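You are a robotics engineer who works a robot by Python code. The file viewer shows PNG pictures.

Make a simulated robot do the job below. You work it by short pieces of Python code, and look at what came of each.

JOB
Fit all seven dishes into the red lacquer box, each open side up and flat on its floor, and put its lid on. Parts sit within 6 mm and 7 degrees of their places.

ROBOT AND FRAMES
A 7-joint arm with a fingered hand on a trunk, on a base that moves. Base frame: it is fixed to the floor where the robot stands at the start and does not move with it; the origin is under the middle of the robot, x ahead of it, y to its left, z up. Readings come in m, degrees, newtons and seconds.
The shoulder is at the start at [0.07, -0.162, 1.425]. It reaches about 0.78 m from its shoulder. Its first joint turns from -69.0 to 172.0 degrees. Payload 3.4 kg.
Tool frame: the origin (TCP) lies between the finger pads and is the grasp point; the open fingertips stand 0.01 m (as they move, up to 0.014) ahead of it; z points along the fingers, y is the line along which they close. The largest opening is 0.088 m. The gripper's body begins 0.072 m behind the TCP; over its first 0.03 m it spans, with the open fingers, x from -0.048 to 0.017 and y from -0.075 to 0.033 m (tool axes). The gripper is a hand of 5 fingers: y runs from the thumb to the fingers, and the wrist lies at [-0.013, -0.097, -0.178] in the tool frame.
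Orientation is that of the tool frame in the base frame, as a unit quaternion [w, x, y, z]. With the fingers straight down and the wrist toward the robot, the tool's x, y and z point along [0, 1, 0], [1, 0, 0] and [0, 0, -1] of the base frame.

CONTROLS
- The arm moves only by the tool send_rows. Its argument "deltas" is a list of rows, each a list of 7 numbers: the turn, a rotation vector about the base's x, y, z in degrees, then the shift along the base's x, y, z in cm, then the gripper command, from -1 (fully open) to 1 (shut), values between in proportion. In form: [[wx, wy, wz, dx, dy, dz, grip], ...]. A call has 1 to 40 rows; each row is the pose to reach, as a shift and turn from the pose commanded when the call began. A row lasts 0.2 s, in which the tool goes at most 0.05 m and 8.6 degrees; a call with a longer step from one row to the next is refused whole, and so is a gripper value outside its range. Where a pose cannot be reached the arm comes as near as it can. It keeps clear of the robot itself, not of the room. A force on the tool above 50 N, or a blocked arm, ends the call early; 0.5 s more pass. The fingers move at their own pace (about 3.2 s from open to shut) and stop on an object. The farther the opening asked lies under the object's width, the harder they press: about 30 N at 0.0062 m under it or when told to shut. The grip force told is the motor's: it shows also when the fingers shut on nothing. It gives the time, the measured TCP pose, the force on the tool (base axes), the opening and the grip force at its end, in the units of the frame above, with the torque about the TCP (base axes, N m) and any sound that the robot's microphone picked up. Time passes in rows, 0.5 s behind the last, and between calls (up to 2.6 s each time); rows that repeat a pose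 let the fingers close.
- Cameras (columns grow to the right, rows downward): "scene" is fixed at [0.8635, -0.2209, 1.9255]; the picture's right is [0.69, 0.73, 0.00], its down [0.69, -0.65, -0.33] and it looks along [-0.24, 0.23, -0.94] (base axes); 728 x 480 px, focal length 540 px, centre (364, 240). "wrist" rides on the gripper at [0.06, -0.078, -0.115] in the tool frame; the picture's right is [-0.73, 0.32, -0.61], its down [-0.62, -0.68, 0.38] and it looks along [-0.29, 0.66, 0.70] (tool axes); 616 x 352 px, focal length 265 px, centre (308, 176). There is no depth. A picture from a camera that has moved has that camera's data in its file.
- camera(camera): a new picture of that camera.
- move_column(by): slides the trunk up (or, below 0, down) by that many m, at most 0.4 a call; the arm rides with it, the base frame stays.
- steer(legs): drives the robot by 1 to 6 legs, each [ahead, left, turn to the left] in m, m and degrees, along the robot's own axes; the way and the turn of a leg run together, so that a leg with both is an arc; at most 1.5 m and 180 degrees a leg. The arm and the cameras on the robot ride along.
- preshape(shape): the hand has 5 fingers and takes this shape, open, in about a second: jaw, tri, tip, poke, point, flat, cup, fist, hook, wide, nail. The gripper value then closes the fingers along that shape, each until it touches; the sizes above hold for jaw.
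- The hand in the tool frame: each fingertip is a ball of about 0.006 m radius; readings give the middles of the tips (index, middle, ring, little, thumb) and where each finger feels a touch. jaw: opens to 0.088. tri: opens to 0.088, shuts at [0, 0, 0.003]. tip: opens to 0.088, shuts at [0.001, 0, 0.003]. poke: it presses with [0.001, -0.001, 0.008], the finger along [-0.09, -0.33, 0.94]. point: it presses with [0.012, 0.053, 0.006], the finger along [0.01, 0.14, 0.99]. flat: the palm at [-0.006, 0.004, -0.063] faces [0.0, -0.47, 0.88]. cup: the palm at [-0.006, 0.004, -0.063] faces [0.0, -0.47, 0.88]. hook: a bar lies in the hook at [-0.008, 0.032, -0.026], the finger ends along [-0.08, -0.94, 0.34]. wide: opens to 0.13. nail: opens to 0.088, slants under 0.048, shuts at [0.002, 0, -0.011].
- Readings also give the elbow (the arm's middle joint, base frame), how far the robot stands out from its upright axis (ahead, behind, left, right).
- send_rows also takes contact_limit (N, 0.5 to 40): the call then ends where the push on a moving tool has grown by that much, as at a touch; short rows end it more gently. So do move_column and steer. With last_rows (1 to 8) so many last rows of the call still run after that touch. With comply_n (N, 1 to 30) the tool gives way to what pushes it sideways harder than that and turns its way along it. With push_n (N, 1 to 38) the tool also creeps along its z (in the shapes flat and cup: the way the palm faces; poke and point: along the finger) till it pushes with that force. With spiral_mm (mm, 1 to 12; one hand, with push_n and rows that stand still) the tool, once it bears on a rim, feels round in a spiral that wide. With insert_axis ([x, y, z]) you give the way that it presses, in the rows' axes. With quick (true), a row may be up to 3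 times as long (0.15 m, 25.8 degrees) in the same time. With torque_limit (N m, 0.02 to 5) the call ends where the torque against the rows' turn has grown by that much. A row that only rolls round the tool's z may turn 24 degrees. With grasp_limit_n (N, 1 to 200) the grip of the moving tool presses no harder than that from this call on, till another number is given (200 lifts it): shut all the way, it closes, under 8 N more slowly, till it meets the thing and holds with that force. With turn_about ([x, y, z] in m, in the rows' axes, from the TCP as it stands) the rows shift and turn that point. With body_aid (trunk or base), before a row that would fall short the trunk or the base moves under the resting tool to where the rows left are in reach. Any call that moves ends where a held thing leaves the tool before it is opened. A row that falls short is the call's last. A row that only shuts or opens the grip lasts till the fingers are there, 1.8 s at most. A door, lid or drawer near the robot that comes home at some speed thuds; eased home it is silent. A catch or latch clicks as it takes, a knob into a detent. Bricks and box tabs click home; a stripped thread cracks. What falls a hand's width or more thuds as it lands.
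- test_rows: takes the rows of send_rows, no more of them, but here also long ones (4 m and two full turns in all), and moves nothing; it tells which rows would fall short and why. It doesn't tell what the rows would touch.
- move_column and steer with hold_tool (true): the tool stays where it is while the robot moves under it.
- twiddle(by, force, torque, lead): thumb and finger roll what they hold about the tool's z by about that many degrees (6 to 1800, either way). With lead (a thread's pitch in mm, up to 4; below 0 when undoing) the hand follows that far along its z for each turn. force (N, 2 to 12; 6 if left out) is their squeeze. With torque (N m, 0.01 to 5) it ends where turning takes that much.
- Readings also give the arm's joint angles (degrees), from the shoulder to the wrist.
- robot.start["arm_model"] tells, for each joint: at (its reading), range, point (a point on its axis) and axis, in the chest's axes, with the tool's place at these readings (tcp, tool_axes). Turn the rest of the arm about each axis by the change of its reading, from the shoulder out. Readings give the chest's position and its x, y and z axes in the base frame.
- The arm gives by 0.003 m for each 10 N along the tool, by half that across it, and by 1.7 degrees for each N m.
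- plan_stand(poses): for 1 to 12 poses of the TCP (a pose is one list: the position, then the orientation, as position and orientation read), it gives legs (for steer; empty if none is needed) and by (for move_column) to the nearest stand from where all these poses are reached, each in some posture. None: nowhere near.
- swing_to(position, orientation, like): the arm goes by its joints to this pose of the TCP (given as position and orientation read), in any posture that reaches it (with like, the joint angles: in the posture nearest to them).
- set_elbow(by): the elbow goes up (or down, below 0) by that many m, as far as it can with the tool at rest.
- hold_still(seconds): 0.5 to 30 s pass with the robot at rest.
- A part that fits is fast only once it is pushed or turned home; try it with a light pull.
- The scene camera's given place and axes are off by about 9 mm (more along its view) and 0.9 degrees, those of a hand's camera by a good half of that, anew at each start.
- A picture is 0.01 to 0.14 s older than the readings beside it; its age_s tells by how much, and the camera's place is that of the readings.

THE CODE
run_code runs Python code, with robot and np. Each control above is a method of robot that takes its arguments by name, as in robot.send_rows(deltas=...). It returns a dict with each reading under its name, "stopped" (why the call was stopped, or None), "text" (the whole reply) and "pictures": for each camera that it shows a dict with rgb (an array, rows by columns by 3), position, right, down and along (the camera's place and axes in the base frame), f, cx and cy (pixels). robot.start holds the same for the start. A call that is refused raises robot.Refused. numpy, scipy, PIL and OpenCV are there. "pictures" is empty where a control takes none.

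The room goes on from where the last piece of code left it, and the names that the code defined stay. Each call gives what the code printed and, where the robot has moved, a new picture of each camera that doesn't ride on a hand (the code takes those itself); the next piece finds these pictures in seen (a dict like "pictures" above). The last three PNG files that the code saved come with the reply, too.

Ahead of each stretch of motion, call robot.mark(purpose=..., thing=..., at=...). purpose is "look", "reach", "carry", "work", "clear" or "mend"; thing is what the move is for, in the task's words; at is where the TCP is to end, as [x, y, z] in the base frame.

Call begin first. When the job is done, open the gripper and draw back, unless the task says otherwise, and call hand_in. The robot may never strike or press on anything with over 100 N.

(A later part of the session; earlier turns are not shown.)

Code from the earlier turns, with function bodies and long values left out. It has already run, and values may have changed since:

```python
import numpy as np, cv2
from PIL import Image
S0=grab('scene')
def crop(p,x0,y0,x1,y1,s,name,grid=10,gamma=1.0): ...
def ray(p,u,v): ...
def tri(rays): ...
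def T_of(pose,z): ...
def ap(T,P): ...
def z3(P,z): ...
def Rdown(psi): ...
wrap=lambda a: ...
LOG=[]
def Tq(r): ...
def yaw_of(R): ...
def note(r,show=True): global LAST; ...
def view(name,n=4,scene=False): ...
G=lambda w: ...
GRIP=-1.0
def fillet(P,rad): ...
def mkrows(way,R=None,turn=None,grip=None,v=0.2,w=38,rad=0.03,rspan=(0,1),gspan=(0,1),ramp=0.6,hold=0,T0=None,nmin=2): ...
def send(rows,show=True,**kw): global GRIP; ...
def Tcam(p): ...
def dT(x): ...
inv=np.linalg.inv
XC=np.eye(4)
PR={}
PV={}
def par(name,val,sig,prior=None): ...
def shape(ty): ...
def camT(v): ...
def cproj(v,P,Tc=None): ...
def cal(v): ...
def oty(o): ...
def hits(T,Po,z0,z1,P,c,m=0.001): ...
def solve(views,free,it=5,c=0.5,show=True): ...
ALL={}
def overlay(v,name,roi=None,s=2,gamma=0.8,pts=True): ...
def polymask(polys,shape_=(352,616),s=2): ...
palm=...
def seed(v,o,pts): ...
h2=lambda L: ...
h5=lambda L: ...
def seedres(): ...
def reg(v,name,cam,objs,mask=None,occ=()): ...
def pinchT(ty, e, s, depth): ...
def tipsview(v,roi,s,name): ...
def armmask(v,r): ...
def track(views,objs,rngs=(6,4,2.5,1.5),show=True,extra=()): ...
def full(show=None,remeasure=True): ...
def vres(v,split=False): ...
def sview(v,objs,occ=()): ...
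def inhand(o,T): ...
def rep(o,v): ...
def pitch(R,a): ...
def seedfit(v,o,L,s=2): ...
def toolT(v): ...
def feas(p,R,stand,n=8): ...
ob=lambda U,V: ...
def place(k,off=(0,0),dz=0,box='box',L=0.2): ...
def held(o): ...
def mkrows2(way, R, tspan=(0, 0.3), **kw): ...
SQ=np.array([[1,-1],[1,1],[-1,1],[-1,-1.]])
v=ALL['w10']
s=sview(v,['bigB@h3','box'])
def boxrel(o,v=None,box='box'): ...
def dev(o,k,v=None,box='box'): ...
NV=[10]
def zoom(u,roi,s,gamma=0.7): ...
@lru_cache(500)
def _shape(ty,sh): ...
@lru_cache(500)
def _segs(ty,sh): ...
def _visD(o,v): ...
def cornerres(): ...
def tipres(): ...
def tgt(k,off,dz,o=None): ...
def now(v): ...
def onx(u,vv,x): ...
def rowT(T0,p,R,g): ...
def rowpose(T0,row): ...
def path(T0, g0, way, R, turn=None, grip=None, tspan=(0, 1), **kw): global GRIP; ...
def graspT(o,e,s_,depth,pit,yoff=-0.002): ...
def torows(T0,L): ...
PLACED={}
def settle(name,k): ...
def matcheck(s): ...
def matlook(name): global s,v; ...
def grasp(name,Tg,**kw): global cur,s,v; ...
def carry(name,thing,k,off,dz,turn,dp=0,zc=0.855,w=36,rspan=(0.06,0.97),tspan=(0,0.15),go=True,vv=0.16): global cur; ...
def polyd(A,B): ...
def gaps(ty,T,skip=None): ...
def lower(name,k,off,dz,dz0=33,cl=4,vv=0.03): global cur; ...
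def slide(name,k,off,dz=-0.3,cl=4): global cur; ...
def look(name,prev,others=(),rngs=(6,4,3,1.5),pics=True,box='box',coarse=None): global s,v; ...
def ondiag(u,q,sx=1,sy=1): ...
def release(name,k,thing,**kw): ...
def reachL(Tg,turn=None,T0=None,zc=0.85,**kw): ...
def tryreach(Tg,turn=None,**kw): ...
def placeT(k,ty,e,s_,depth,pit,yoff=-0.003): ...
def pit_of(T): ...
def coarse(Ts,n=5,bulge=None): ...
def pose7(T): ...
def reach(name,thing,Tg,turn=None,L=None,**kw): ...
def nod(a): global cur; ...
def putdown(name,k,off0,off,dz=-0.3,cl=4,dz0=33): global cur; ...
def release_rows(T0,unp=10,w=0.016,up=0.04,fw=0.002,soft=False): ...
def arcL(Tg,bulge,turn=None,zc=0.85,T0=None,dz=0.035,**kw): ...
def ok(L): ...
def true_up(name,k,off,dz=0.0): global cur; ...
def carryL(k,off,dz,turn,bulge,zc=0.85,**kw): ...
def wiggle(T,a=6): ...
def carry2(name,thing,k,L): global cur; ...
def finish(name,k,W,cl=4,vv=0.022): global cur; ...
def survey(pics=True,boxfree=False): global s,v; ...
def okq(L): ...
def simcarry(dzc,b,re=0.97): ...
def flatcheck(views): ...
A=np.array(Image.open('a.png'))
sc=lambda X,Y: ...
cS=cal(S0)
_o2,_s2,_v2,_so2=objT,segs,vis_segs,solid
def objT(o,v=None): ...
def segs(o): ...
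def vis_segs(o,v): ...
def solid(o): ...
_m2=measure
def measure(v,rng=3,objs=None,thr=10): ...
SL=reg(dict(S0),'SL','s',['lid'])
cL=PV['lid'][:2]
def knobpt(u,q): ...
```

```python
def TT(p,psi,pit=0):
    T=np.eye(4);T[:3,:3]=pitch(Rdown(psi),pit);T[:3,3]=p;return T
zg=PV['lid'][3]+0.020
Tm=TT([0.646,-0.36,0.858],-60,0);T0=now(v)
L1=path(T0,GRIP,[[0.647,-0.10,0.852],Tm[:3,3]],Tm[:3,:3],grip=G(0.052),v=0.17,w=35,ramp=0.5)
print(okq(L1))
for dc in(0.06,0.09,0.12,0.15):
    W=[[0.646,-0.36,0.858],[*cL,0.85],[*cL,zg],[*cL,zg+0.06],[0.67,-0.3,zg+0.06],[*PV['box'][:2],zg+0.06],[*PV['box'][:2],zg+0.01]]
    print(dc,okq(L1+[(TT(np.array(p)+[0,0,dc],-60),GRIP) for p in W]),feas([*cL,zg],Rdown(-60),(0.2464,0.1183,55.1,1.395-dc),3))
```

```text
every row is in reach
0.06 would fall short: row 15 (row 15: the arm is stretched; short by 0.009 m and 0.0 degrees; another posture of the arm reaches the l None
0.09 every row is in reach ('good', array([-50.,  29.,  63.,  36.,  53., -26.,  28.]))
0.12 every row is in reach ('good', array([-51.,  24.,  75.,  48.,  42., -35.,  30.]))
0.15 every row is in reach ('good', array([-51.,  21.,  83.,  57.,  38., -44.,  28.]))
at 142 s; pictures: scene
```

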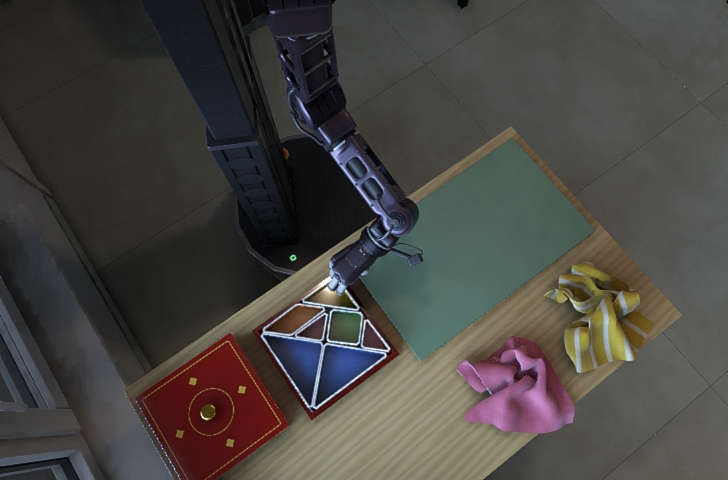

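```python
robot.mark(purpose='reach',thing='lid',at=[float(cL[0]),float(cL[1]),float(zg)])
r=send(torows(T0,L1));r=note(robot.move_column(by=-0.11,hold_tool=True));print(r['fingertips'],r['elbow'])
def handmask(u):
    m=polymask([palm]).astype(np.uint8);Tc=inv(XC@dT(PV['cw']));t=u['tips']
    def caps(a,b,rad):
        for k in np.linspace(0,1,12):
            Q=ap(Tc,[np.array(a)*(1-k)+np.array(b)*k])[0];cv2.circle(m,(int(308+264.7*Q[0]/Q[2]),int(176+264.7*Q[1]/Q[2])),int(rad*264.7/Q[2])+4,1,-1)
    for i in(0,1):
        mid=np.array([t[i][0],0.024+0.55*t[i][1],-0.026]);dip=(mid+2*t[i])/3+[0,0.002,0]
        caps(t[i],dip,0.0085);caps(dip,mid,0.0095);caps(mid,[t[i][0],0.022,-0.06],0.0105)
    ip=t[4]+[0,-0.008,-0.017];mc=np.array([0,-0.024+0.45*t[4][1],-0.041]);caps(t[4],ip,0.009);caps(ip,mc,0.0105)
    return m>0
def lview(objs):
    global v,s
    NV[0]+=1;n='w%d'%NV[0];v=reg(view(n,scene=True),n,'w',objs);v['mask']=handmask(v);s=sview(v,objs)
lview(['lid','box']+list(PLACED));track([v,s,SL],['lid','lidd'],(4,2.5,1.5));overlay(v,'a.png')
```

```text
12 rows, max step [3.9369 0.0318]
t 145.6 pos [ 0.6469 -0.358   0.8541] yaw -59.98 z [-0.002  0.001 -1.   ] F [-0.4, 1.4, -0.2] M [-0.02, 0.0, -0.01] w 0.0515 gf 0.0 stop None
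   q [-47.0, 22.6, 53.4, 50.8, 25.1, -27.6, 61.1] chest z 1.3949 {"joints allow a turn about the tool's z of": [60.0, -10.0]}
t 147.8 pos [ 0.6475 -0.3577  0.856 ] yaw -59.98 z [-0.002  0.001 -1.   ] F [0.8, 1.1, -1.0] M [0.03, -0.04, 0.0] w 0.0515 gf 0.1 stop None
   q [-64.6, 18.0, 59.7, 80.1, 30.7, -44.2, 66.8] chest z 1.286 {}
[[0.0085, 0.0326, 0.0039], [-0.0072, 0.032, 0.0028], [-0.0213, -0.0054, -0.0456], [-0.0307, -0.0065, -0.0527], [-0.0009, -0.0317, 0.0016]] [0.3684, -0.1882, 1.1508]
lid [ 0.6466 -0.4288 -7.421   0.7996] +- [0.0001 0.0001 0.0457 0.0003]
lidd [0.1103 0.0996 0.0004 0.0713 0.0088 0.0391] +- [0.0001 0.0001 0.     0.0001 0.0001 0.0007]
n_w49 [ 0.0005 -0.0003 -0.0013 -0.0169  0.1031  0.1486] +- [0.0001 0.0001 0.0002 0.052  0.0631 0.038 ]
{'w49': (339, 0.15), 'Sw49': (935, 0.11), 'SL': (421, 0.1)}
at 148 s; pictures: scene, a.png
```

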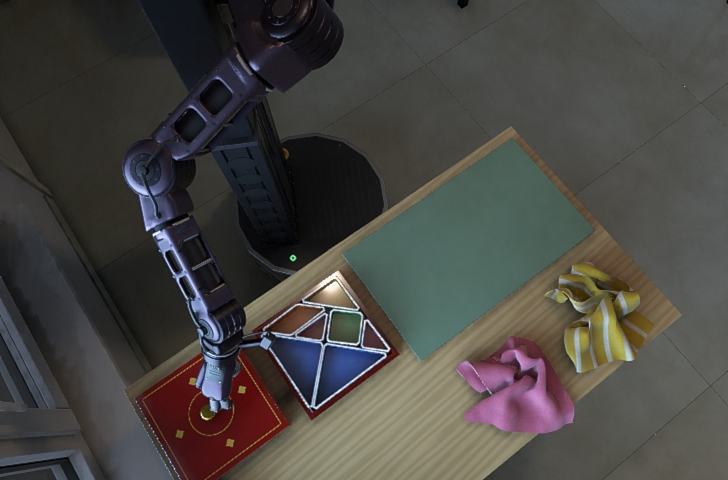

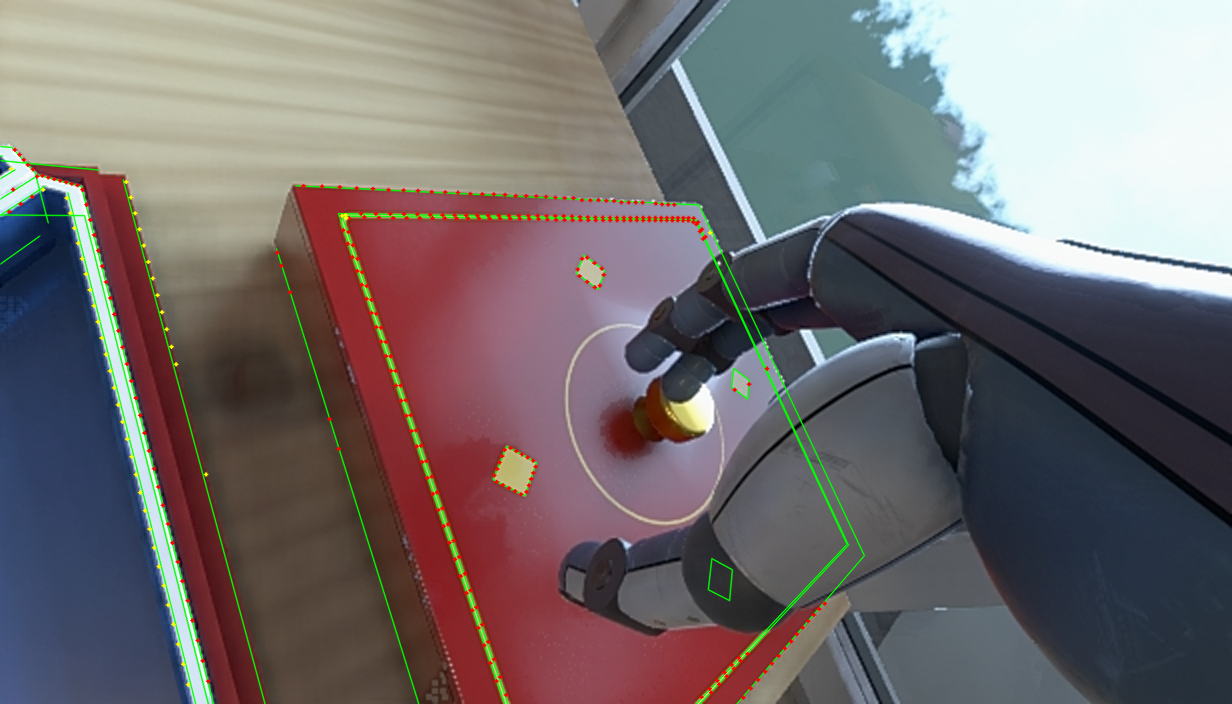

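```python
T0=now(v);Tg=TT([*PV['lid'][:2],0.8187],-60);Tg[:3,3]-=Tg[:3,1]*0.001
L=path(T0,GRIP,[Tg[:3,3]+[0,0,0.032],Tg[:3,3]],Tg[:3,:3],v=0.07,rad=0.016,ramp=0.5)
print(okq(L))
r=send(torows(T0,L))
lview(['lid']);track([v],[],(4,2.5,1.5));print(ap(inv(objT('lid'))@now(v),np.r_[v['tips'][[0,1,4]],[[0,0,0]]]));overlay(v,'a.png')
```

```text
every row is in reach
10 rows, max step [0.0217 0.0132]
t 150.2 pos [ 0.6463 -0.4281  0.8153] yaw -59.98 z [-0.002  0.001 -1.   ] F [-0.1, -0.2, 0.4] M [-0.02, 0.02, -0.02] w 0.0515 gf 0.1 stop None
   q [-50.0, 25.4, 73.4, 45.3, 42.8, -33.5, 29.4] chest z 1.2846 {"joints allow a turn about the tool's z of": [50.0, -10.0]}
n_w50 [ 0.0009 -0.0021  0.0002 -0.0405 -0.0341  0.0939] +- [0.     0.     0.0001 0.0508 0.0308 0.0245]
{'w50': (284, 0.16)}
[[ 0.0261 -0.0196  0.0143]
 [ 0.0132 -0.0286  0.0154]
 [-0.0204  0.0259  0.0167]
 [-0.0005  0.0012  0.0182]]
at 150 s; pictures: scene, a.png
```

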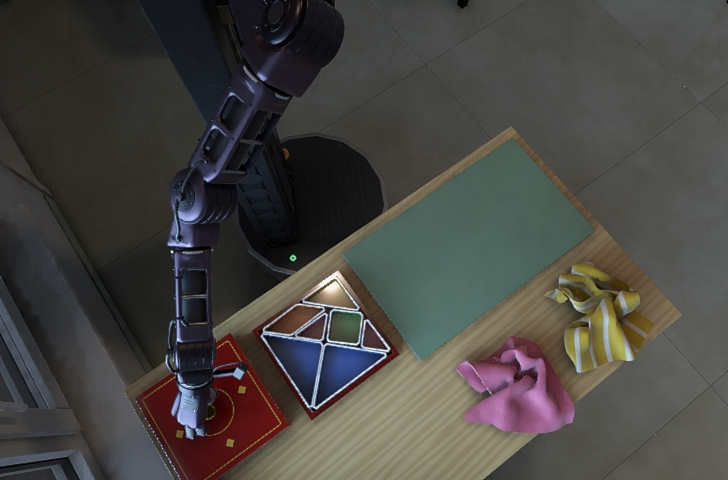

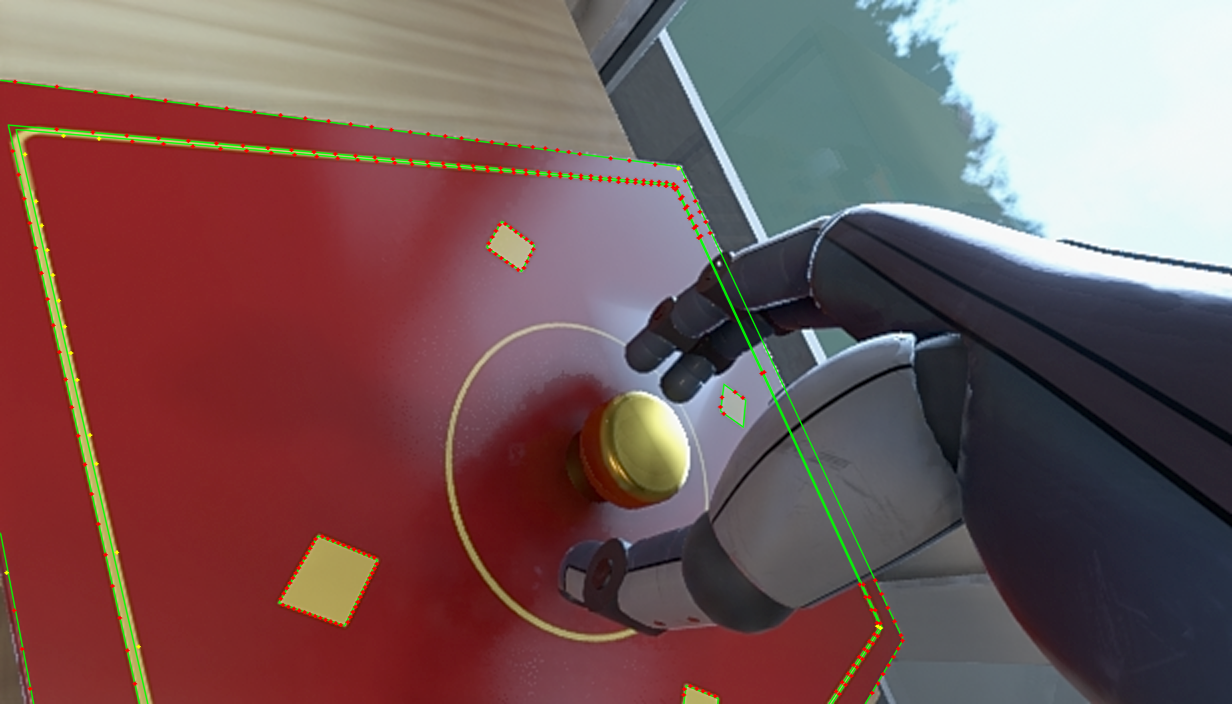

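```python
track([v,s,SL,ALL['w49'],ALL['Sw49']],['lid','lidd'],(2.5,1.5,1.5))
tp=ap(inv(objT('lid'))@now(v),np.r_[v['tips'][[0,1,4]],[[0,0,0]]]);print(tp)
c=np.ascontiguousarray(zoom(v,(270,180,360,270),9));th=np.linspace(0,2*np.pi,60)
for rr,zz in[(0.0155,0.013),(0.0155,0.021),(0.010,0.0)]:
    q=(cproj(v,ap(objT('lid'),np.c_[rr*np.cos(th),rr*np.sin(th),zz+0*th]))-[270,180])*9;cv2.polylines(c,[q.astype(np.int32)],True,(0,255,0),1,cv2.LINE_AA)
Image.fromarray(c).save('b.png')
T0=now(v);Tg=T0.copy();Tg[2,3]+=np.clip(0.0198-tp[3,2],-0.003,0.003)
r=send(torows(T0,[(Tg,G(0.046)),(Tg,1.0),(Tg,1.0)]));print(r['fingertips'])
def lidlook(prev,pics=True):
    o='lid@h%d'%(NV[0]+1);lview([o]);inhand(o,held(prev) if '@h' in prev else inv(toolT(v))@objT(prev))
    track([v,s],[o],(12,8,5,3,1.5));T=objT(o,v)
    print('lid',T[:3,3],'yaw %.2f'%np.degrees(np.arctan2(T[1,0],T[0,0])),'tilt',np.degrees(T[:2,2]).round(2),'tips',ap(inv(held(o)),v['tips'][[0,1,4]]))
    if pics:overlay(v,'a.png')
    return o
cur=lidlook('lid')
```

```text
lid [ 0.6466 -0.4288 -7.4085  0.7996] +- [0.0001 0.0001 0.0373 0.0003]
lidd [0.1104 0.0996 0.0005 0.0712 0.0089 0.0386] +- [0.0001 0.0001 0.     0.0001 0.     0.0006]
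n_w50 [ 0.0009 -0.0021  0.0002  0.0027 -0.0268  0.0824] +- [0.0001 0.0001 0.0002 0.0507 0.0295 0.0422]
n_w49 [ 0.0005 -0.0003 -0.0013 -0.0129  0.0994  0.1483] +- [0.0001 0.0001 0.0002 0.0497 0.0623 0.0355]
{'w50': (292, 0.13), 'Sw50': (311, 0.09), 'SL': (411, 0.09), 'w49': (343, 0.14), 'Sw49': (929, 0.11)}
[[ 0.0261 -0.0195  0.0143]
 [ 0.0132 -0.0286  0.0154]
 [-0.0204  0.0259  0.0168]
 [-0.0004  0.0012  0.0183]]
3 rows, max step [0.     0.0015]
t 152.4 pos [ 0.6464 -0.4276  0.8172] yaw -59.98 z [ 0.  0. -1.] F [0.6, 0.5, 1.0] M [-0.01, 0.01, 0.13] w 0.0175 gf 30.2 stop None
   q [-50.1, 25.2, 73.4, 46.0, 42.3, -33.7, 30.0] chest z 1.2846 {'mean force': [0.0, 0.14, 0.54], 'touch': [[0.0069, 0.0098, 0.0021], [-0.0134, 0.0136, 0.0022], None, None, [-0.0022, -0.0104, 0.0022]], "joints allow a turn about the tool's z of": [50.0, -10.0]}
[[0.0102, 0.0113, 0.0015], [-0.0136, 0.0176, 0.0032], [-0.0218, -0.0057, -0.052], [-0.0302, -0.0074, -0.0563], [-0.0009, -0.0154, 0.0022]]
lid@h51 [-0.     -0.0028 -0.001  -0.0224  0.0039 -0.057 ] +- [0.     0.     0.0001 0.0502 0.0406 0.0248]
n_w51 [0. 0. 0. 0. 0. 0.] +- [0.0006 0.0006 0.0006 0.1    0.1    0.1   ]
{'w51': (283, 0.12), 'Sw51': (301, 0.88)}
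lid [ 0.6462 -0.4315  0.7985] yaw -7.47 tilt [0.01 0.02] tips [[ 0.0165  0.0001  0.0181]
 [ 0.0015 -0.0194  0.0163]
 [-0.0085  0.0146  0.0173]]
at 152 s; pictures: scene, b.png, a.png
```

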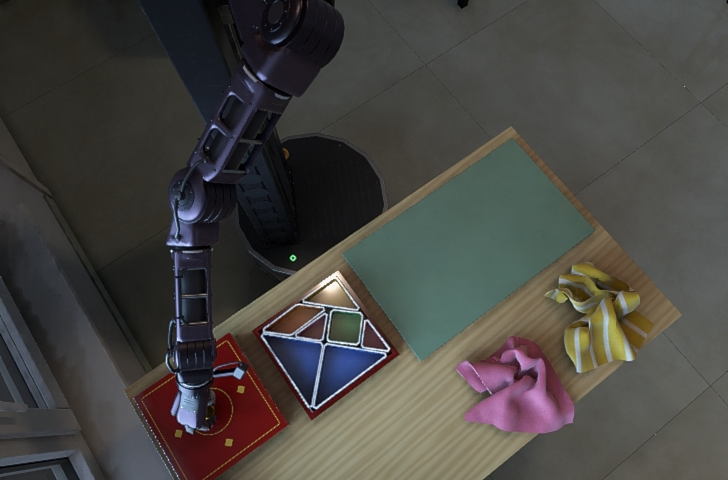

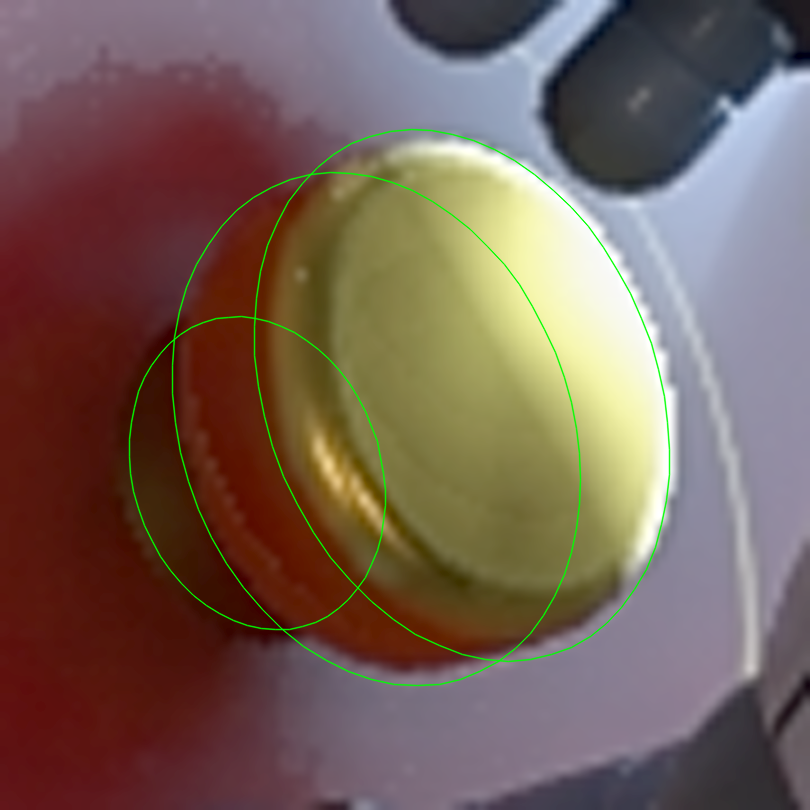

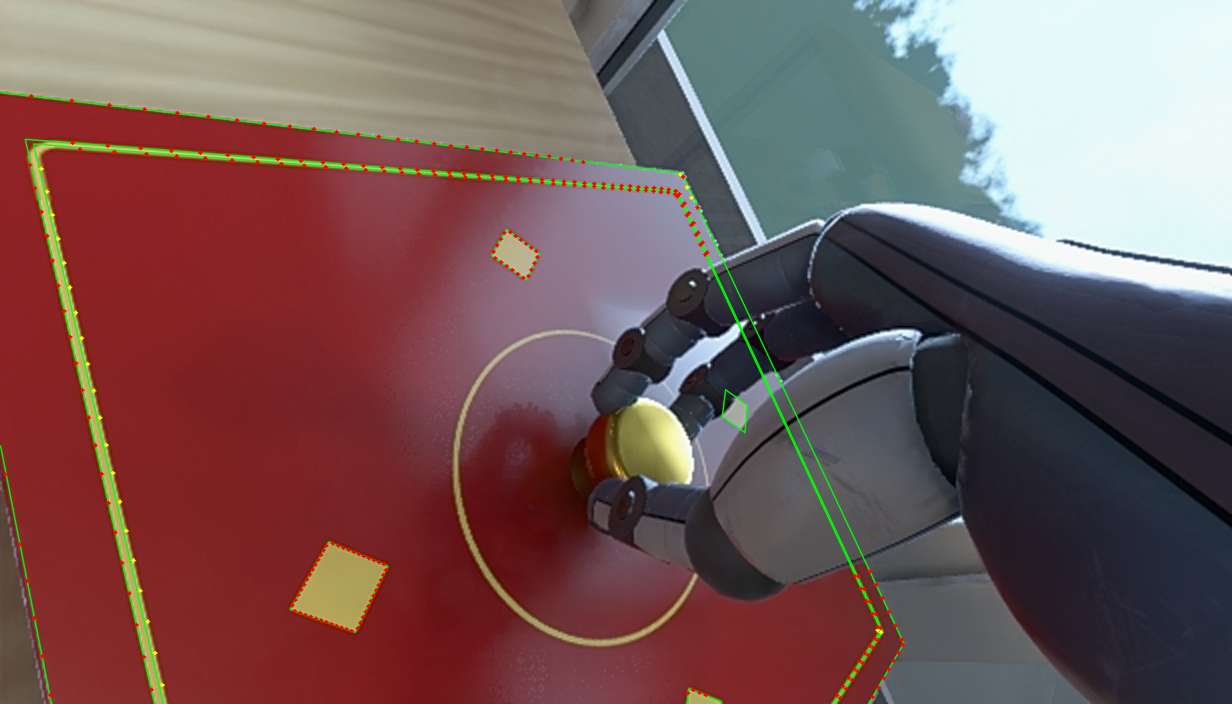

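```python
import inspect
overlay(v,'a.png');overlay(s,'b.png')
print(held(cur))
print({k:np.round(x,4).tolist() for k,x in segs(cur).items()})
```

```text
[[ 0.7948  0.6069  0.0019 -0.003 ]
 [ 0.6069 -0.7948  0.0009  0.0013]
 [ 0.002   0.0004 -1.      0.0195]
 [ 0.      0.      0.      1.    ]]
{('go', 0): [[0.1001, -0.1001, 0.0], [0.1001, 0.1001, 0.0]], ('gi', 0): [[0.0992, 0.0992, 0.0], [0.0992, -0.0992, 0.0]], ('t', 0): [[0.1104, -0.1104, 0.0], [0.1104, 0.1104, 0.0]], ('bt', 0): [[0.1104, -0.1104, -0.0386], [0.1104, 0.1104, -0.0386]], ('d', 0): [[0.0801, 0.0, 0.0], [0.0712, 0.0089, 0.0]], ('d', 1): [[0.0712, 0.0089, 0.0], [0.0623, 0.0, 0.0]], ('d', 2): [[0.0623, 0.0, 0.0], [0.0712, -0.0089, 0.0]], ('d', 3): [[0.0712, -0.0089, 0.0], [0.0801, 0.0, 0.0]], ('go', 1): [[0.1001, 0.1001, 0.0], [-0.1001, 0.1001, 0.0]], ('gi', 1): [[-0.0992, 0.0992, 0.0], [0.0992, 0.0992, 0.0]], ('t', 1): [[0.1104, 0.1104, 0.0], [-0.1104, 0.1104, 0.0]], ('bt', 1): [[0.1104, 0.1104, -0.0386], [-0.1104, 0.1104, -0.0386]], ('d', 4): [[0.0089, 0.0712, 0.0], [0.0, 0.0801, 0.0]], ('d', 5): [[0.0, 0.0801, 0.0], [-0.0089, 0.0712, 0.0]], ('d', 6): [[-0.0089, 0.0712, 0.0], [0.0, 0.0623, 0.0]], ('d', 7): [[0.0, 0.0623, 0.0], [0.0089, 0.0712, 0.0]], ('go', 2): [[-0.1001, 0.1001, 0.0], [-0.1001, -0.1001, 0.0]], ('gi', 2): [[-0.0992, -0.0992, 0.0], [-0.0992, 0.0992, 0.0]], ('t', 2): [[-0.1104, 0.1104, 0.0], [-0.1104, -0.1104, 0.0]], ('bt', 2): [[-0.1104, 0.1104, -0.0386], [-0.1104, -0.1104, -0.0386]], ('d', 8): [[-0.0623, 0.0, 0.0], [-0.0712, 0.0089, 0.0]], ('d', 9): [[-0.0712, 0.0089, 0.0], [-0.0801, 0.0, 0.0]], ('d', 10): [[-0.0801, 0.0, 0.0], [-0.0712, -0.0089, 0.0]], ('d', 11): [[-0.0712, -0.0089, 0.0], [-0.0623, 0.0, 0.0]], ('go', 3): [[-0.1001, -0.1001, 0.0], [0.1001, -0.1001, 0.0]], ('gi', 3): [[0.0992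, -0.0992, 0.0], [-0.0992, -0.0992, 0.0]], ('t', 3): [[-0.1104, -0.1104, 0.0], [0.1104, -0.1104, 0.0]], ('bt', 3): [[-0.1104, -0.1104, -0.0386], [0.1104, -0.1104, -0.0386]], ('d', 12): [[0.0089, -0.0712, 0.0], [0.0, -0.0623, 0.0]], ('d', 13): [[0.0, -0.0623, 0.0], [-0.0089, -0.0712, 0.0]], ('d', 14): [[-0.0089, -0.0712, 0.0], [0.0, -0.0801, 0.0]], ('d', 15): [[0.0, -0.0801, 0.0], [0.0089, -0.0712, 0.0]]}
at 152 s; pictures: a.png, b.png
```

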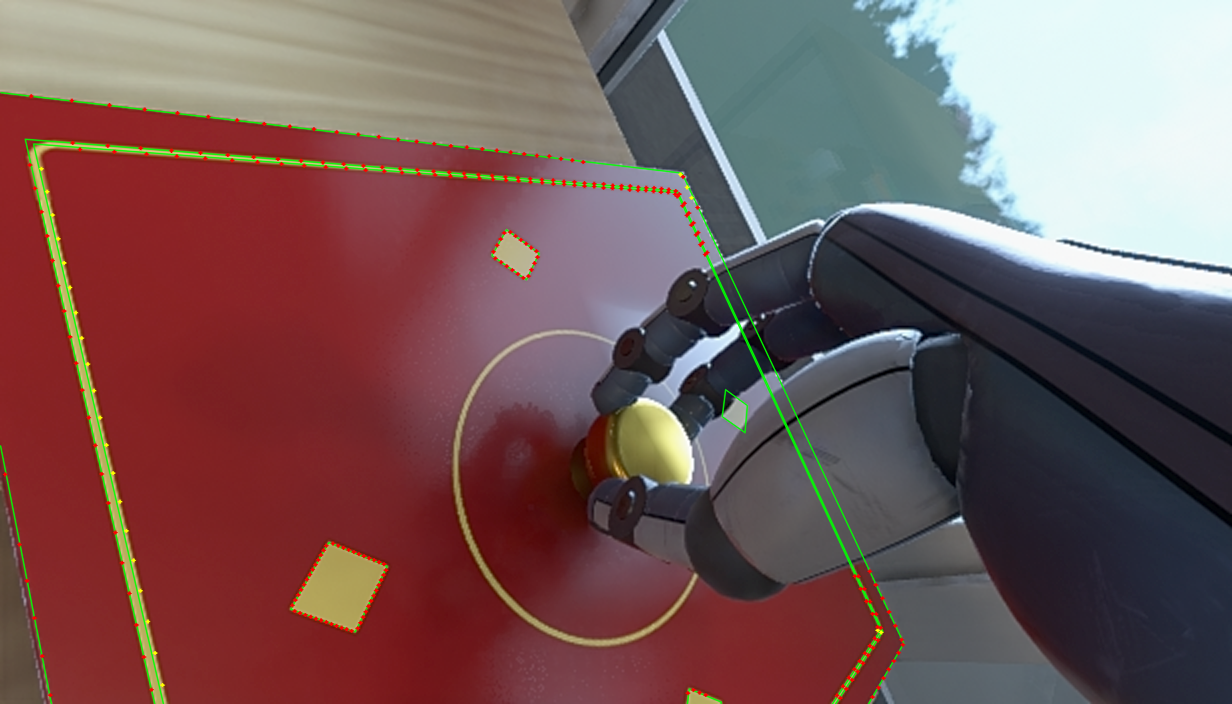

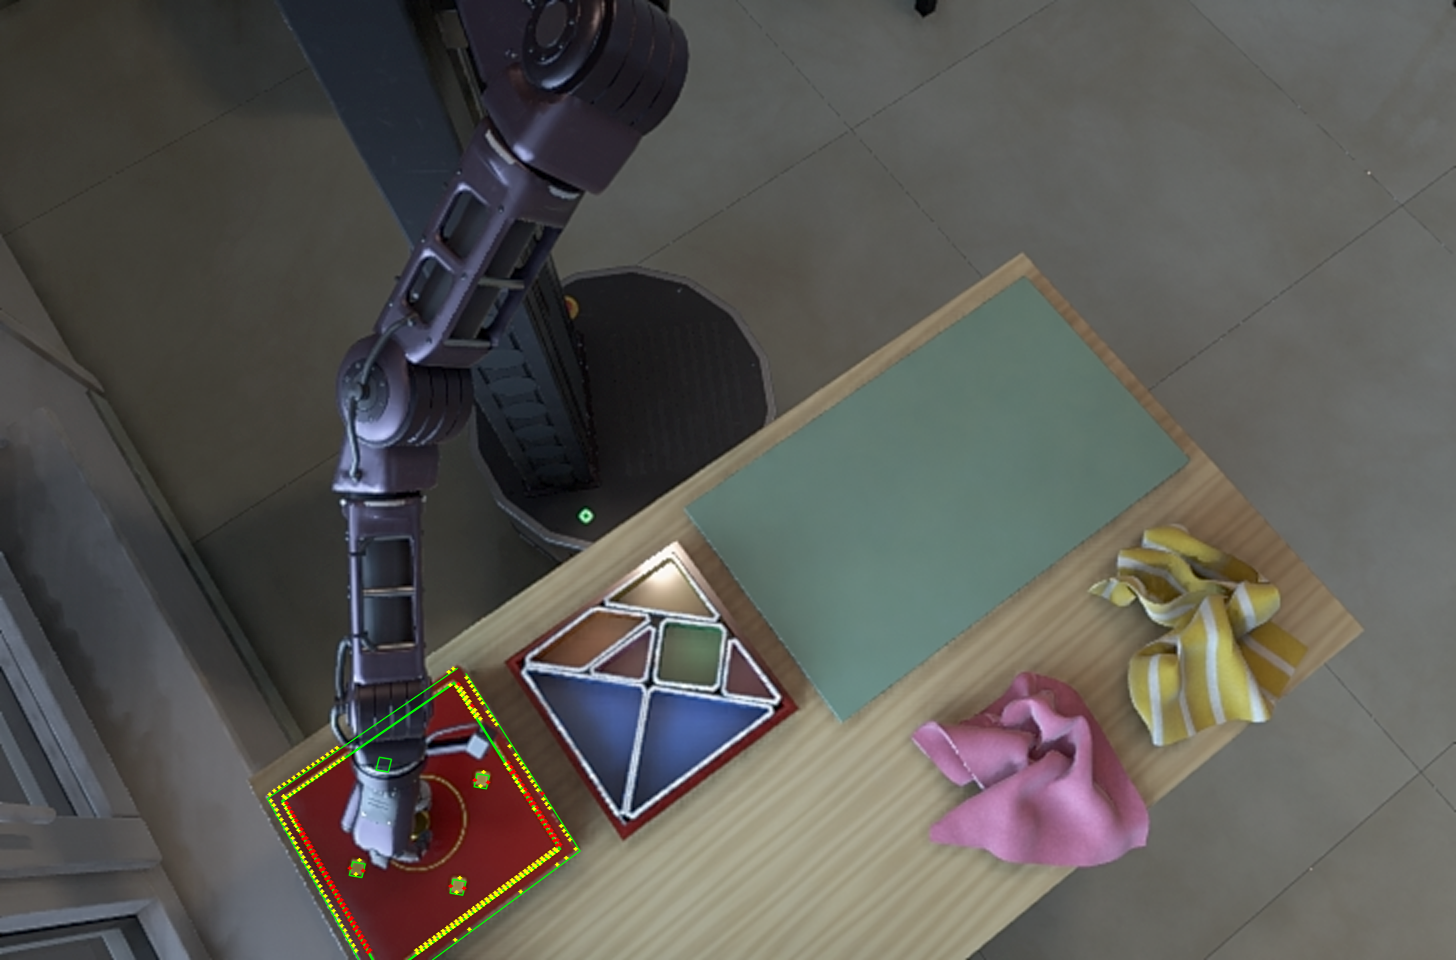

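```python
src=inspect.getsource(solve).replace("if n.startswith('n_') and n!='n_'+v['name']:continue","if n.startswith('n_') and n!='n_'+v['name'] and 'S'+n[2:]!=v['name']:continue")
exec(src,globals())
def lidlook2(prev,objs=(),new=True,rngs=(14,10,7,5,3,1.5)):
    if new:
        o='lid@h%d'%(NV[0]+1);lview([o]+list(objs));inhand(o,held(prev))
    else:o=prev
    par('n_'+v['name'],np.zeros(6),[0.0015]*3+[0.3]*3)
    track([v,s],[o],rngs);T=objT(o,v)
    print('lid',T[:3,3],'yaw %.2f'%np.degrees(np.arctan2(T[1,0],T[0,0])),'tilt',np.degrees(T[:2,2]).round(2),'tips',ap(inv(held(o)),v['tips'][[0,1,4]]))
    return o
cur=lidlook2(cur,new=False)
print(now(v)[:3,3],Tq(LAST)[:3,3])
overlay(s,'b.png',(110,250,420,480),4)
```

```text
lid@h51 [-0.     -0.0028 -0.001  -0.0253  0.0167 -0.0474] +- [0.     0.     0.0001 0.0505 0.0406 0.0246]
n_w51 [-0.0007 -0.0022 -0.0004  0.1349 -0.2249  0.1398] +- [0.0003 0.0002 0.001  0.2478 0.2369 0.0888]
{'w51': (284, 0.12), 'Sw51': (322, 0.1)}
lid [ 0.6444 -0.4299  0.7989] yaw -7.60 tilt [0.28 0.02] tips [[ 0.0165  0.0001  0.0181]
 [ 0.0014 -0.0193  0.0163]
 [-0.0085  0.0146  0.0173]]
[ 0.6465 -0.4273  0.8185] [ 0.6464 -0.4276  0.8172]
at 152 s; pictures: b.png
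```

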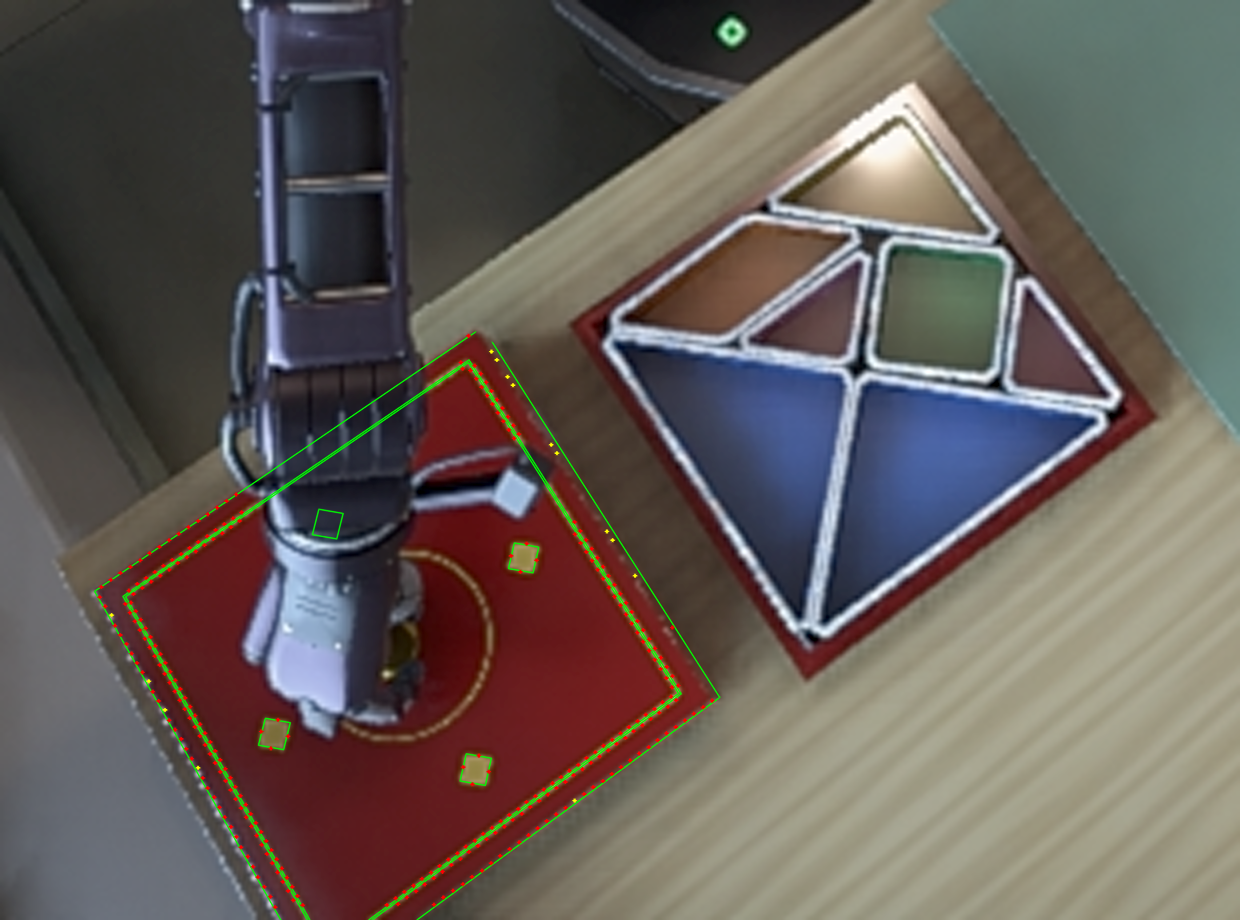

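```python
Tg=T_of(PV['box'],0.811)@inv(held(cur));print(Tg[:3,3],yaw_of(Tg[:3,:3]))
robot.mark(purpose='carry',thing='lid',at=[round(float(x),4) for x in Tg[:3,3]])
rows=[[0,0,0,0,0,z,1.0] for z in (0.1,0.35,0.8,1.4,2.1,2.8,3.3,3.5)]
r=send(rows);print(r['text'])
cur=lidlook2(cur,rngs=(20,14,10,7,5,3,1.5))
overlay(v,'a.png');overlay(s,'b.png',(110,250,420,480),4)
```

```text
[ 0.6985 -0.1706  0.8306] -59.819009366374615
t 153.6 pos [ 0.6466 -0.4279  0.8275] yaw -59.98 z [-0.003  0.003 -1.   ] F [-0.2, -0.3, 0.8] M [0.03, 0.0, 0.03] w 0.0001 gf 10.8 stop stopped in row 4: the held thing left the tool; the commanded pose is now the measured one
   q [-51.7, 24.2, 74.1, 49.6, 41.8, -36.1, 31.6] chest z 1.2845 {"joints allow a turn about the tool's z of": [60.0, -10.0], 'stopped in row 4': 'the held thing left the tool; the commanded pose is now the measured one'}
clock: 153.6
position: [0.6466, -0.4279, 0.8275]
orientation: [-0.002, 0.966, 0.259, -0.001]
force: [-0.2, -0.3, 0.8]
moment: [0.03, 0.0, 0.03]
grip_width: 0.0001
grip_force: 10.8
shape: tri
fingertips: [[0.0082, 0.0063, 0.0033], [-0.0069, 0.0041, 0.003], [-0.0218, -0.0059, -0.0467], [-0.0308, -0.007, -0.0516], [0.0015, -0.0045, 0.0026]]
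joint angles: [-51.7, 24.2, 74.1, 49.6, 41.8, -36.1, 31.6]
elbow: [0.4217, -0.1711, 1.1121]
joints allow a turn about the tool's z of: [60.0, -10.0]
trunk travel left (down, up): [-0.771, 0.169]
robot x, y, heading: [0.2419, 0.1246, 55.2]
stands out: [0.261, 0.275, 0.261, 0.68]
chest position: [0.2445, 0.1167, 1.2845]
chest axes: [[0.5722, 0.8201, 0.0016], [-0.8201, 0.5722, 0.0023], [0.0009, -0.0026, 1.0]]
stopped in row 4: the held thing left the tool; the commanded pose is now the measured one
lid@h52 [-0.0135  0.0036 -0.004   0.014   0.1766 -0.5553] +- [0.0001 0.0001 0.0001 0.0936 0.0922 0.0418]
n_w52 [-0.0003  0.0107  0.0014 -0.0306  0.299   0.0733] +- [0.0003 0.0003 0.0011 0.2596 0.2529 0.1159]
{'w52': (120, 0.3), 'Sw52': (201, 0.13)}
lid [ 0.6359 -0.4359  0.8037] yaw -8.08 tilt [ 0.07 -0.32] tips [[ 0.0254 -0.0005  0.0204]
 [ 0.0121 -0.0081  0.0206]
 [ 0.0135  0.0039  0.021 ]]
at 154 s; pictures: scene, a.png, b.png
```

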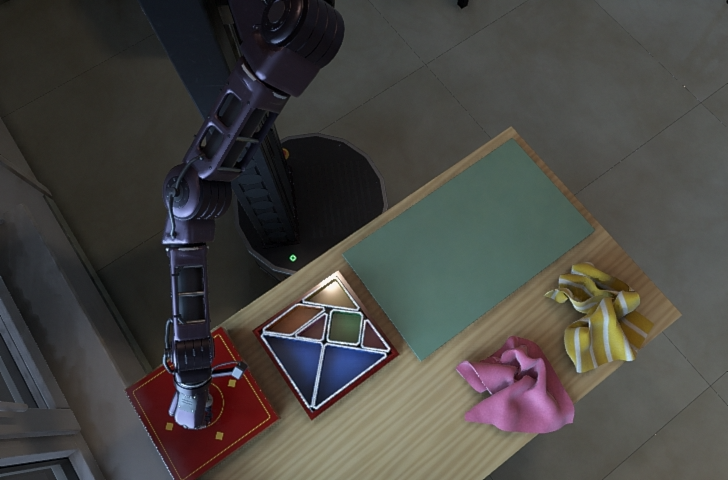

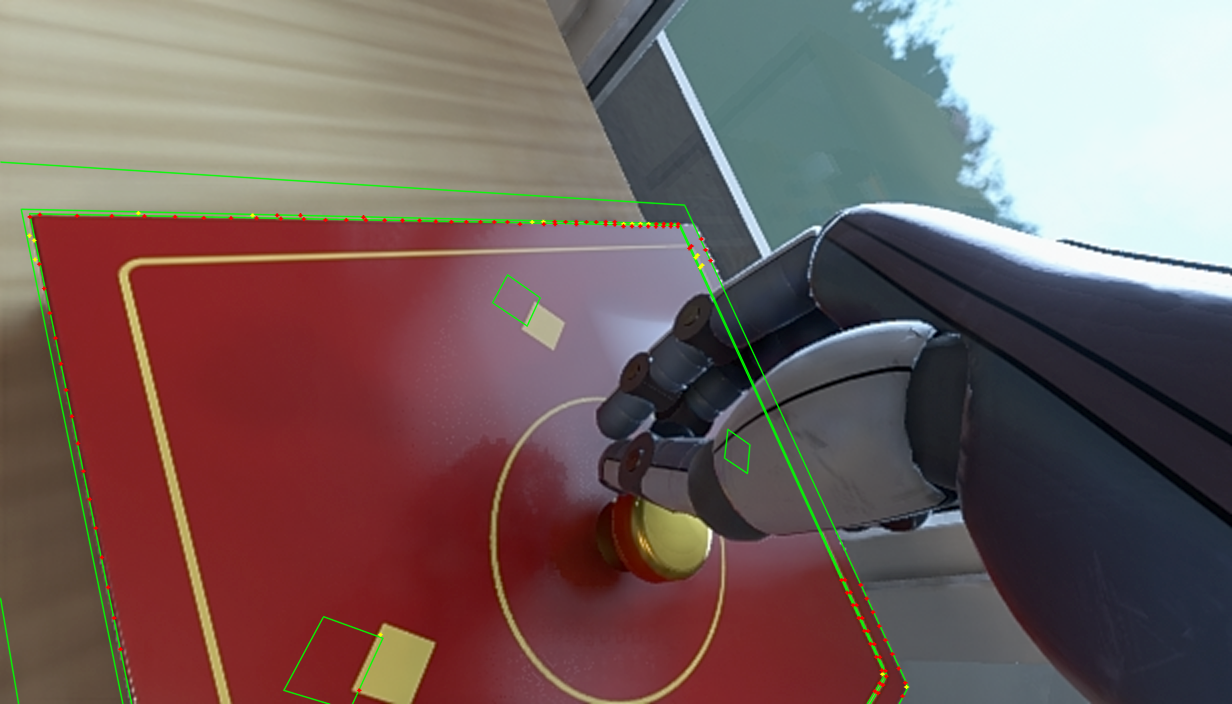

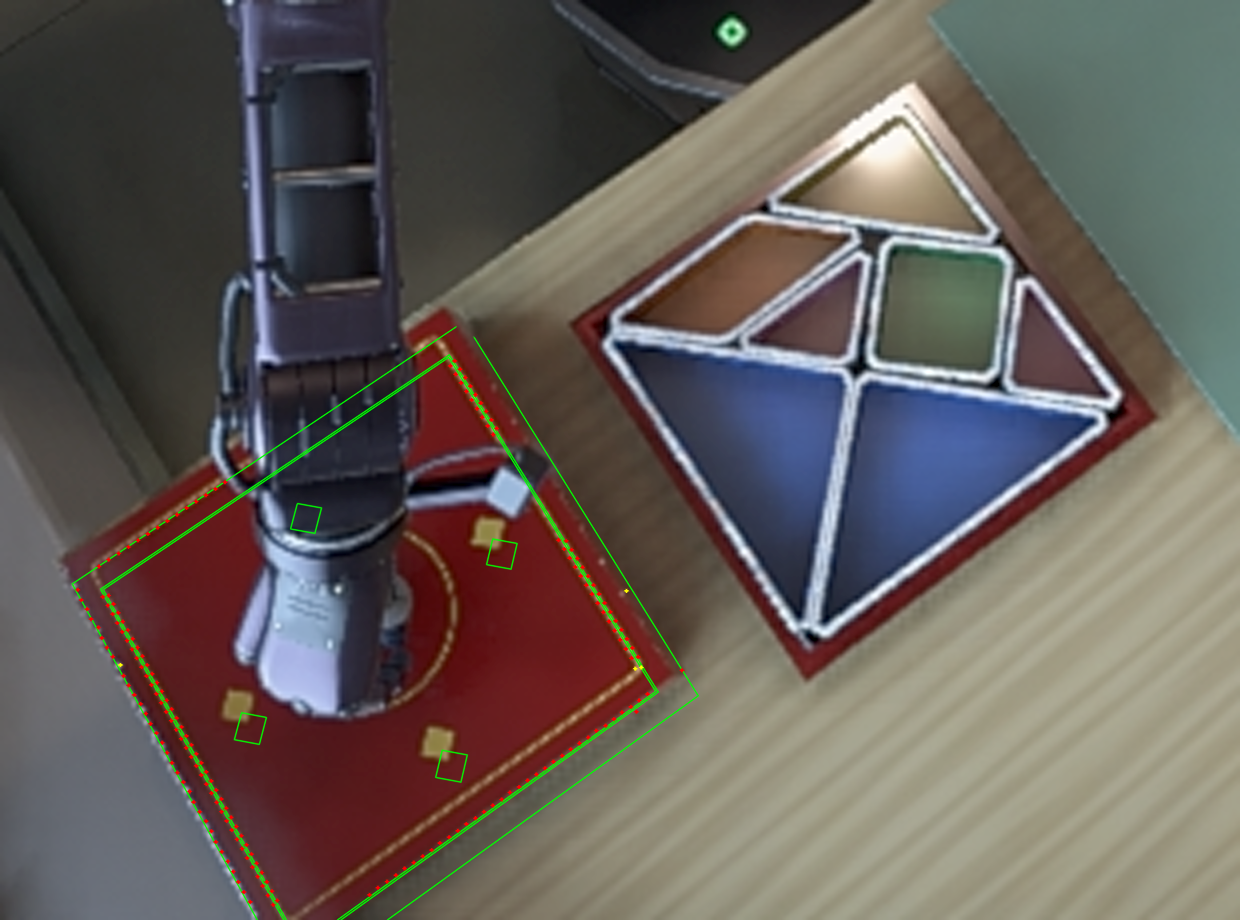

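```python
print([k for k in PV if k.startswith('lid')],PV['lidd'])
par('lid2',[0.6235,-0.434,-10.0,0.7988],[0.02,0.02,10,0.001])
v['objs']=['lid2'];s['objs']=['lid2'];par('n_'+v['name'],np.zeros(6),[0.0015]*3+[0.3]*3)
for rng in (4,3,2,1.2):
    measure(s,rng);solve([s],['lid2'],c=max(0.5,(rng-1.3)*0.7),show=rng<1.5)
track([v,s],['lid2'],(8,5,3,1.5))
overlay(v,'a.png');overlay(s,'b.png',(110,250,420,480),4)
c=cv2.resize(v['rgb'][190:320,260:400],None,fx=8,fy=8,interpolation=cv2.INTER_CUBIC);Image.fromarray((255*(c/255.)**0.7).astype(np.uint8)).save('c.png')
for r_ in LOG[-8:]:print(r_['clock'],r_['position'],r_['shape'],r_['grip_width'],r_['grip_force'],r_['force'],r_['moment'],r_['fingertips'],r_.get('touch'))
```

```text
['lidd', 'lid', 'lid@h51', 'lid@h52'] [0.1104 0.0996 0.0005 0.0712 0.0089 0.0386]
lid2 [ 0.6223 -0.435  -8.0729  0.7994] +- [0.0002 0.0002 0.0956 0.0007]
{'Sw52': (329, 0.12)}
lid2 [ 0.6222 -0.4351 -8.0686  0.799 ] +- [0.0002 0.0002 0.0915 0.0007]
n_w52 [ 0.0013 -0.0016 -0.001  -0.1238 -0.0017  0.0773] +- [0.0002 0.0002 0.0007 0.0786 0.0347 0.0955]
{'w52': (248, 0.13), 'Sw52': (329, 0.13)}
138.3 [0.645, -0.0648, 0.8101] tri 0.0001 29.8 [0.3, 0.4, -1.0] [0.06, -0.03, -0.01] [[0.006, 0.0059, 0.0029], [-0.0078, 0.0062, 0.0031], [-0.0211, -0.0033, -0.0552], [-0.0319, -0.0041, -0.0582], [-0.0008, -0.0035, 0.0024]] [[0.0067, 0.0022, 0.0024], [-0.0076, 0.0029, 0.0019], None, None, [-0.0005, -0.0016, 0.0027]]
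139.9 [0.6466, -0.0668, 0.7976] tri 0.0001 30.1 [-0.4, -0.5, -0.6] [0.03, 0.01, -0.02] [[0.006, 0.0059, 0.0029], [-0.0071, 0.0052, 0.0034], [-0.0211, -0.0033, -0.0552], [-0.0319, -0.0041, -0.0582], [-0.0011, -0.0045, 0.0023]] [[0.0055, 0.003, 0.0025], [-0.0085, 0.002, 0.0018], None, None, [-0.0014, -0.0008, 0.003]]
142.2 [0.6471, -0.066, 0.8318] tri 0.0192 0.0 [0.7, 0.1, -0.9] [0.03, -0.01, -0.01] [[0.008, 0.0137, 0.0029], [-0.0079, 0.0139, 0.0029], [-0.0213, -0.0054, -0.0456], [-0.0307, -0.0065, -0.0527], [-0.0005, -0.0151, 0.0022]] None
145.6 [0.6469, -0.358, 0.8541] tri 0.0515 0.0 [-0.4, 1.4, -0.2] [-0.02, 0.0, -0.01] [[0.0085, 0.0326, 0.0039], [-0.0072, 0.032, 0.0028], [-0.0213, -0.0054, -0.0456], [-0.0307, -0.0065, -0.0527], [-0.0009, -0.0317, 0.0016]] None
147.8 [0.6475, -0.3577, 0.856] tri 0.0515 0.1 [0.8, 1.1, -1.0] [0.03, -0.04, 0.0] [[0.0085, 0.0326, 0.0039], [-0.0072, 0.032, 0.0028], [-0.0213, -0.0054, -0.0456], [-0.0307, -0.0065, -0.0527], [-0.0009, -0.0317, 0.0016]] None
150.2 [0.6463, -0.4281, 0.8153] tri 0.0515 0.1 [-0.1, -0.2, 0.4] [-0.02, 0.02, -0.02] [[0.0085, 0.0326, 0.0039], [-0.0072, 0.032, 0.0028], [-0.0213, -0.0054, -0.0456], [-0.0307, -0.0065, -0.0527], [-0.0009, -0.0317, 0.0016]] None
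152.4 [0.6464, -0.4276, 0.8172] tri 0.0175 30.2 [0.6, 0.5, 1.0] [-0.01, 0.01, 0.13] [[0.0102, 0.0113, 0.0015], [-0.0136, 0.0176, 0.0032], [-0.0218, -0.0057, -0.052], [-0.0302, -0.0074, -0.0563], [-0.0009, -0.0154, 0.0022]] [[0.0069, 0.0098, 0.0021], [-0.0134, 0.0136, 0.0022], None, None, [-0.0022, -0.0104, 0.0022]]
153.6 [0.6466, -0.4279, 0.8275] tri 0.0001 10.8 [-0.2, -0.3, 0.8] [0.03, 0.0, 0.03] [[0.0082, 0.0063, 0.0033], [-0.0069, 0.0041, 0.003], [-0.0218, -0.0059, -0.0467], [-0.0308, -0.007, -0.0516], [0.0015, -0.0045, 0.0026]] None
at 154 s; pictures: a.png, b.png, c.png
```

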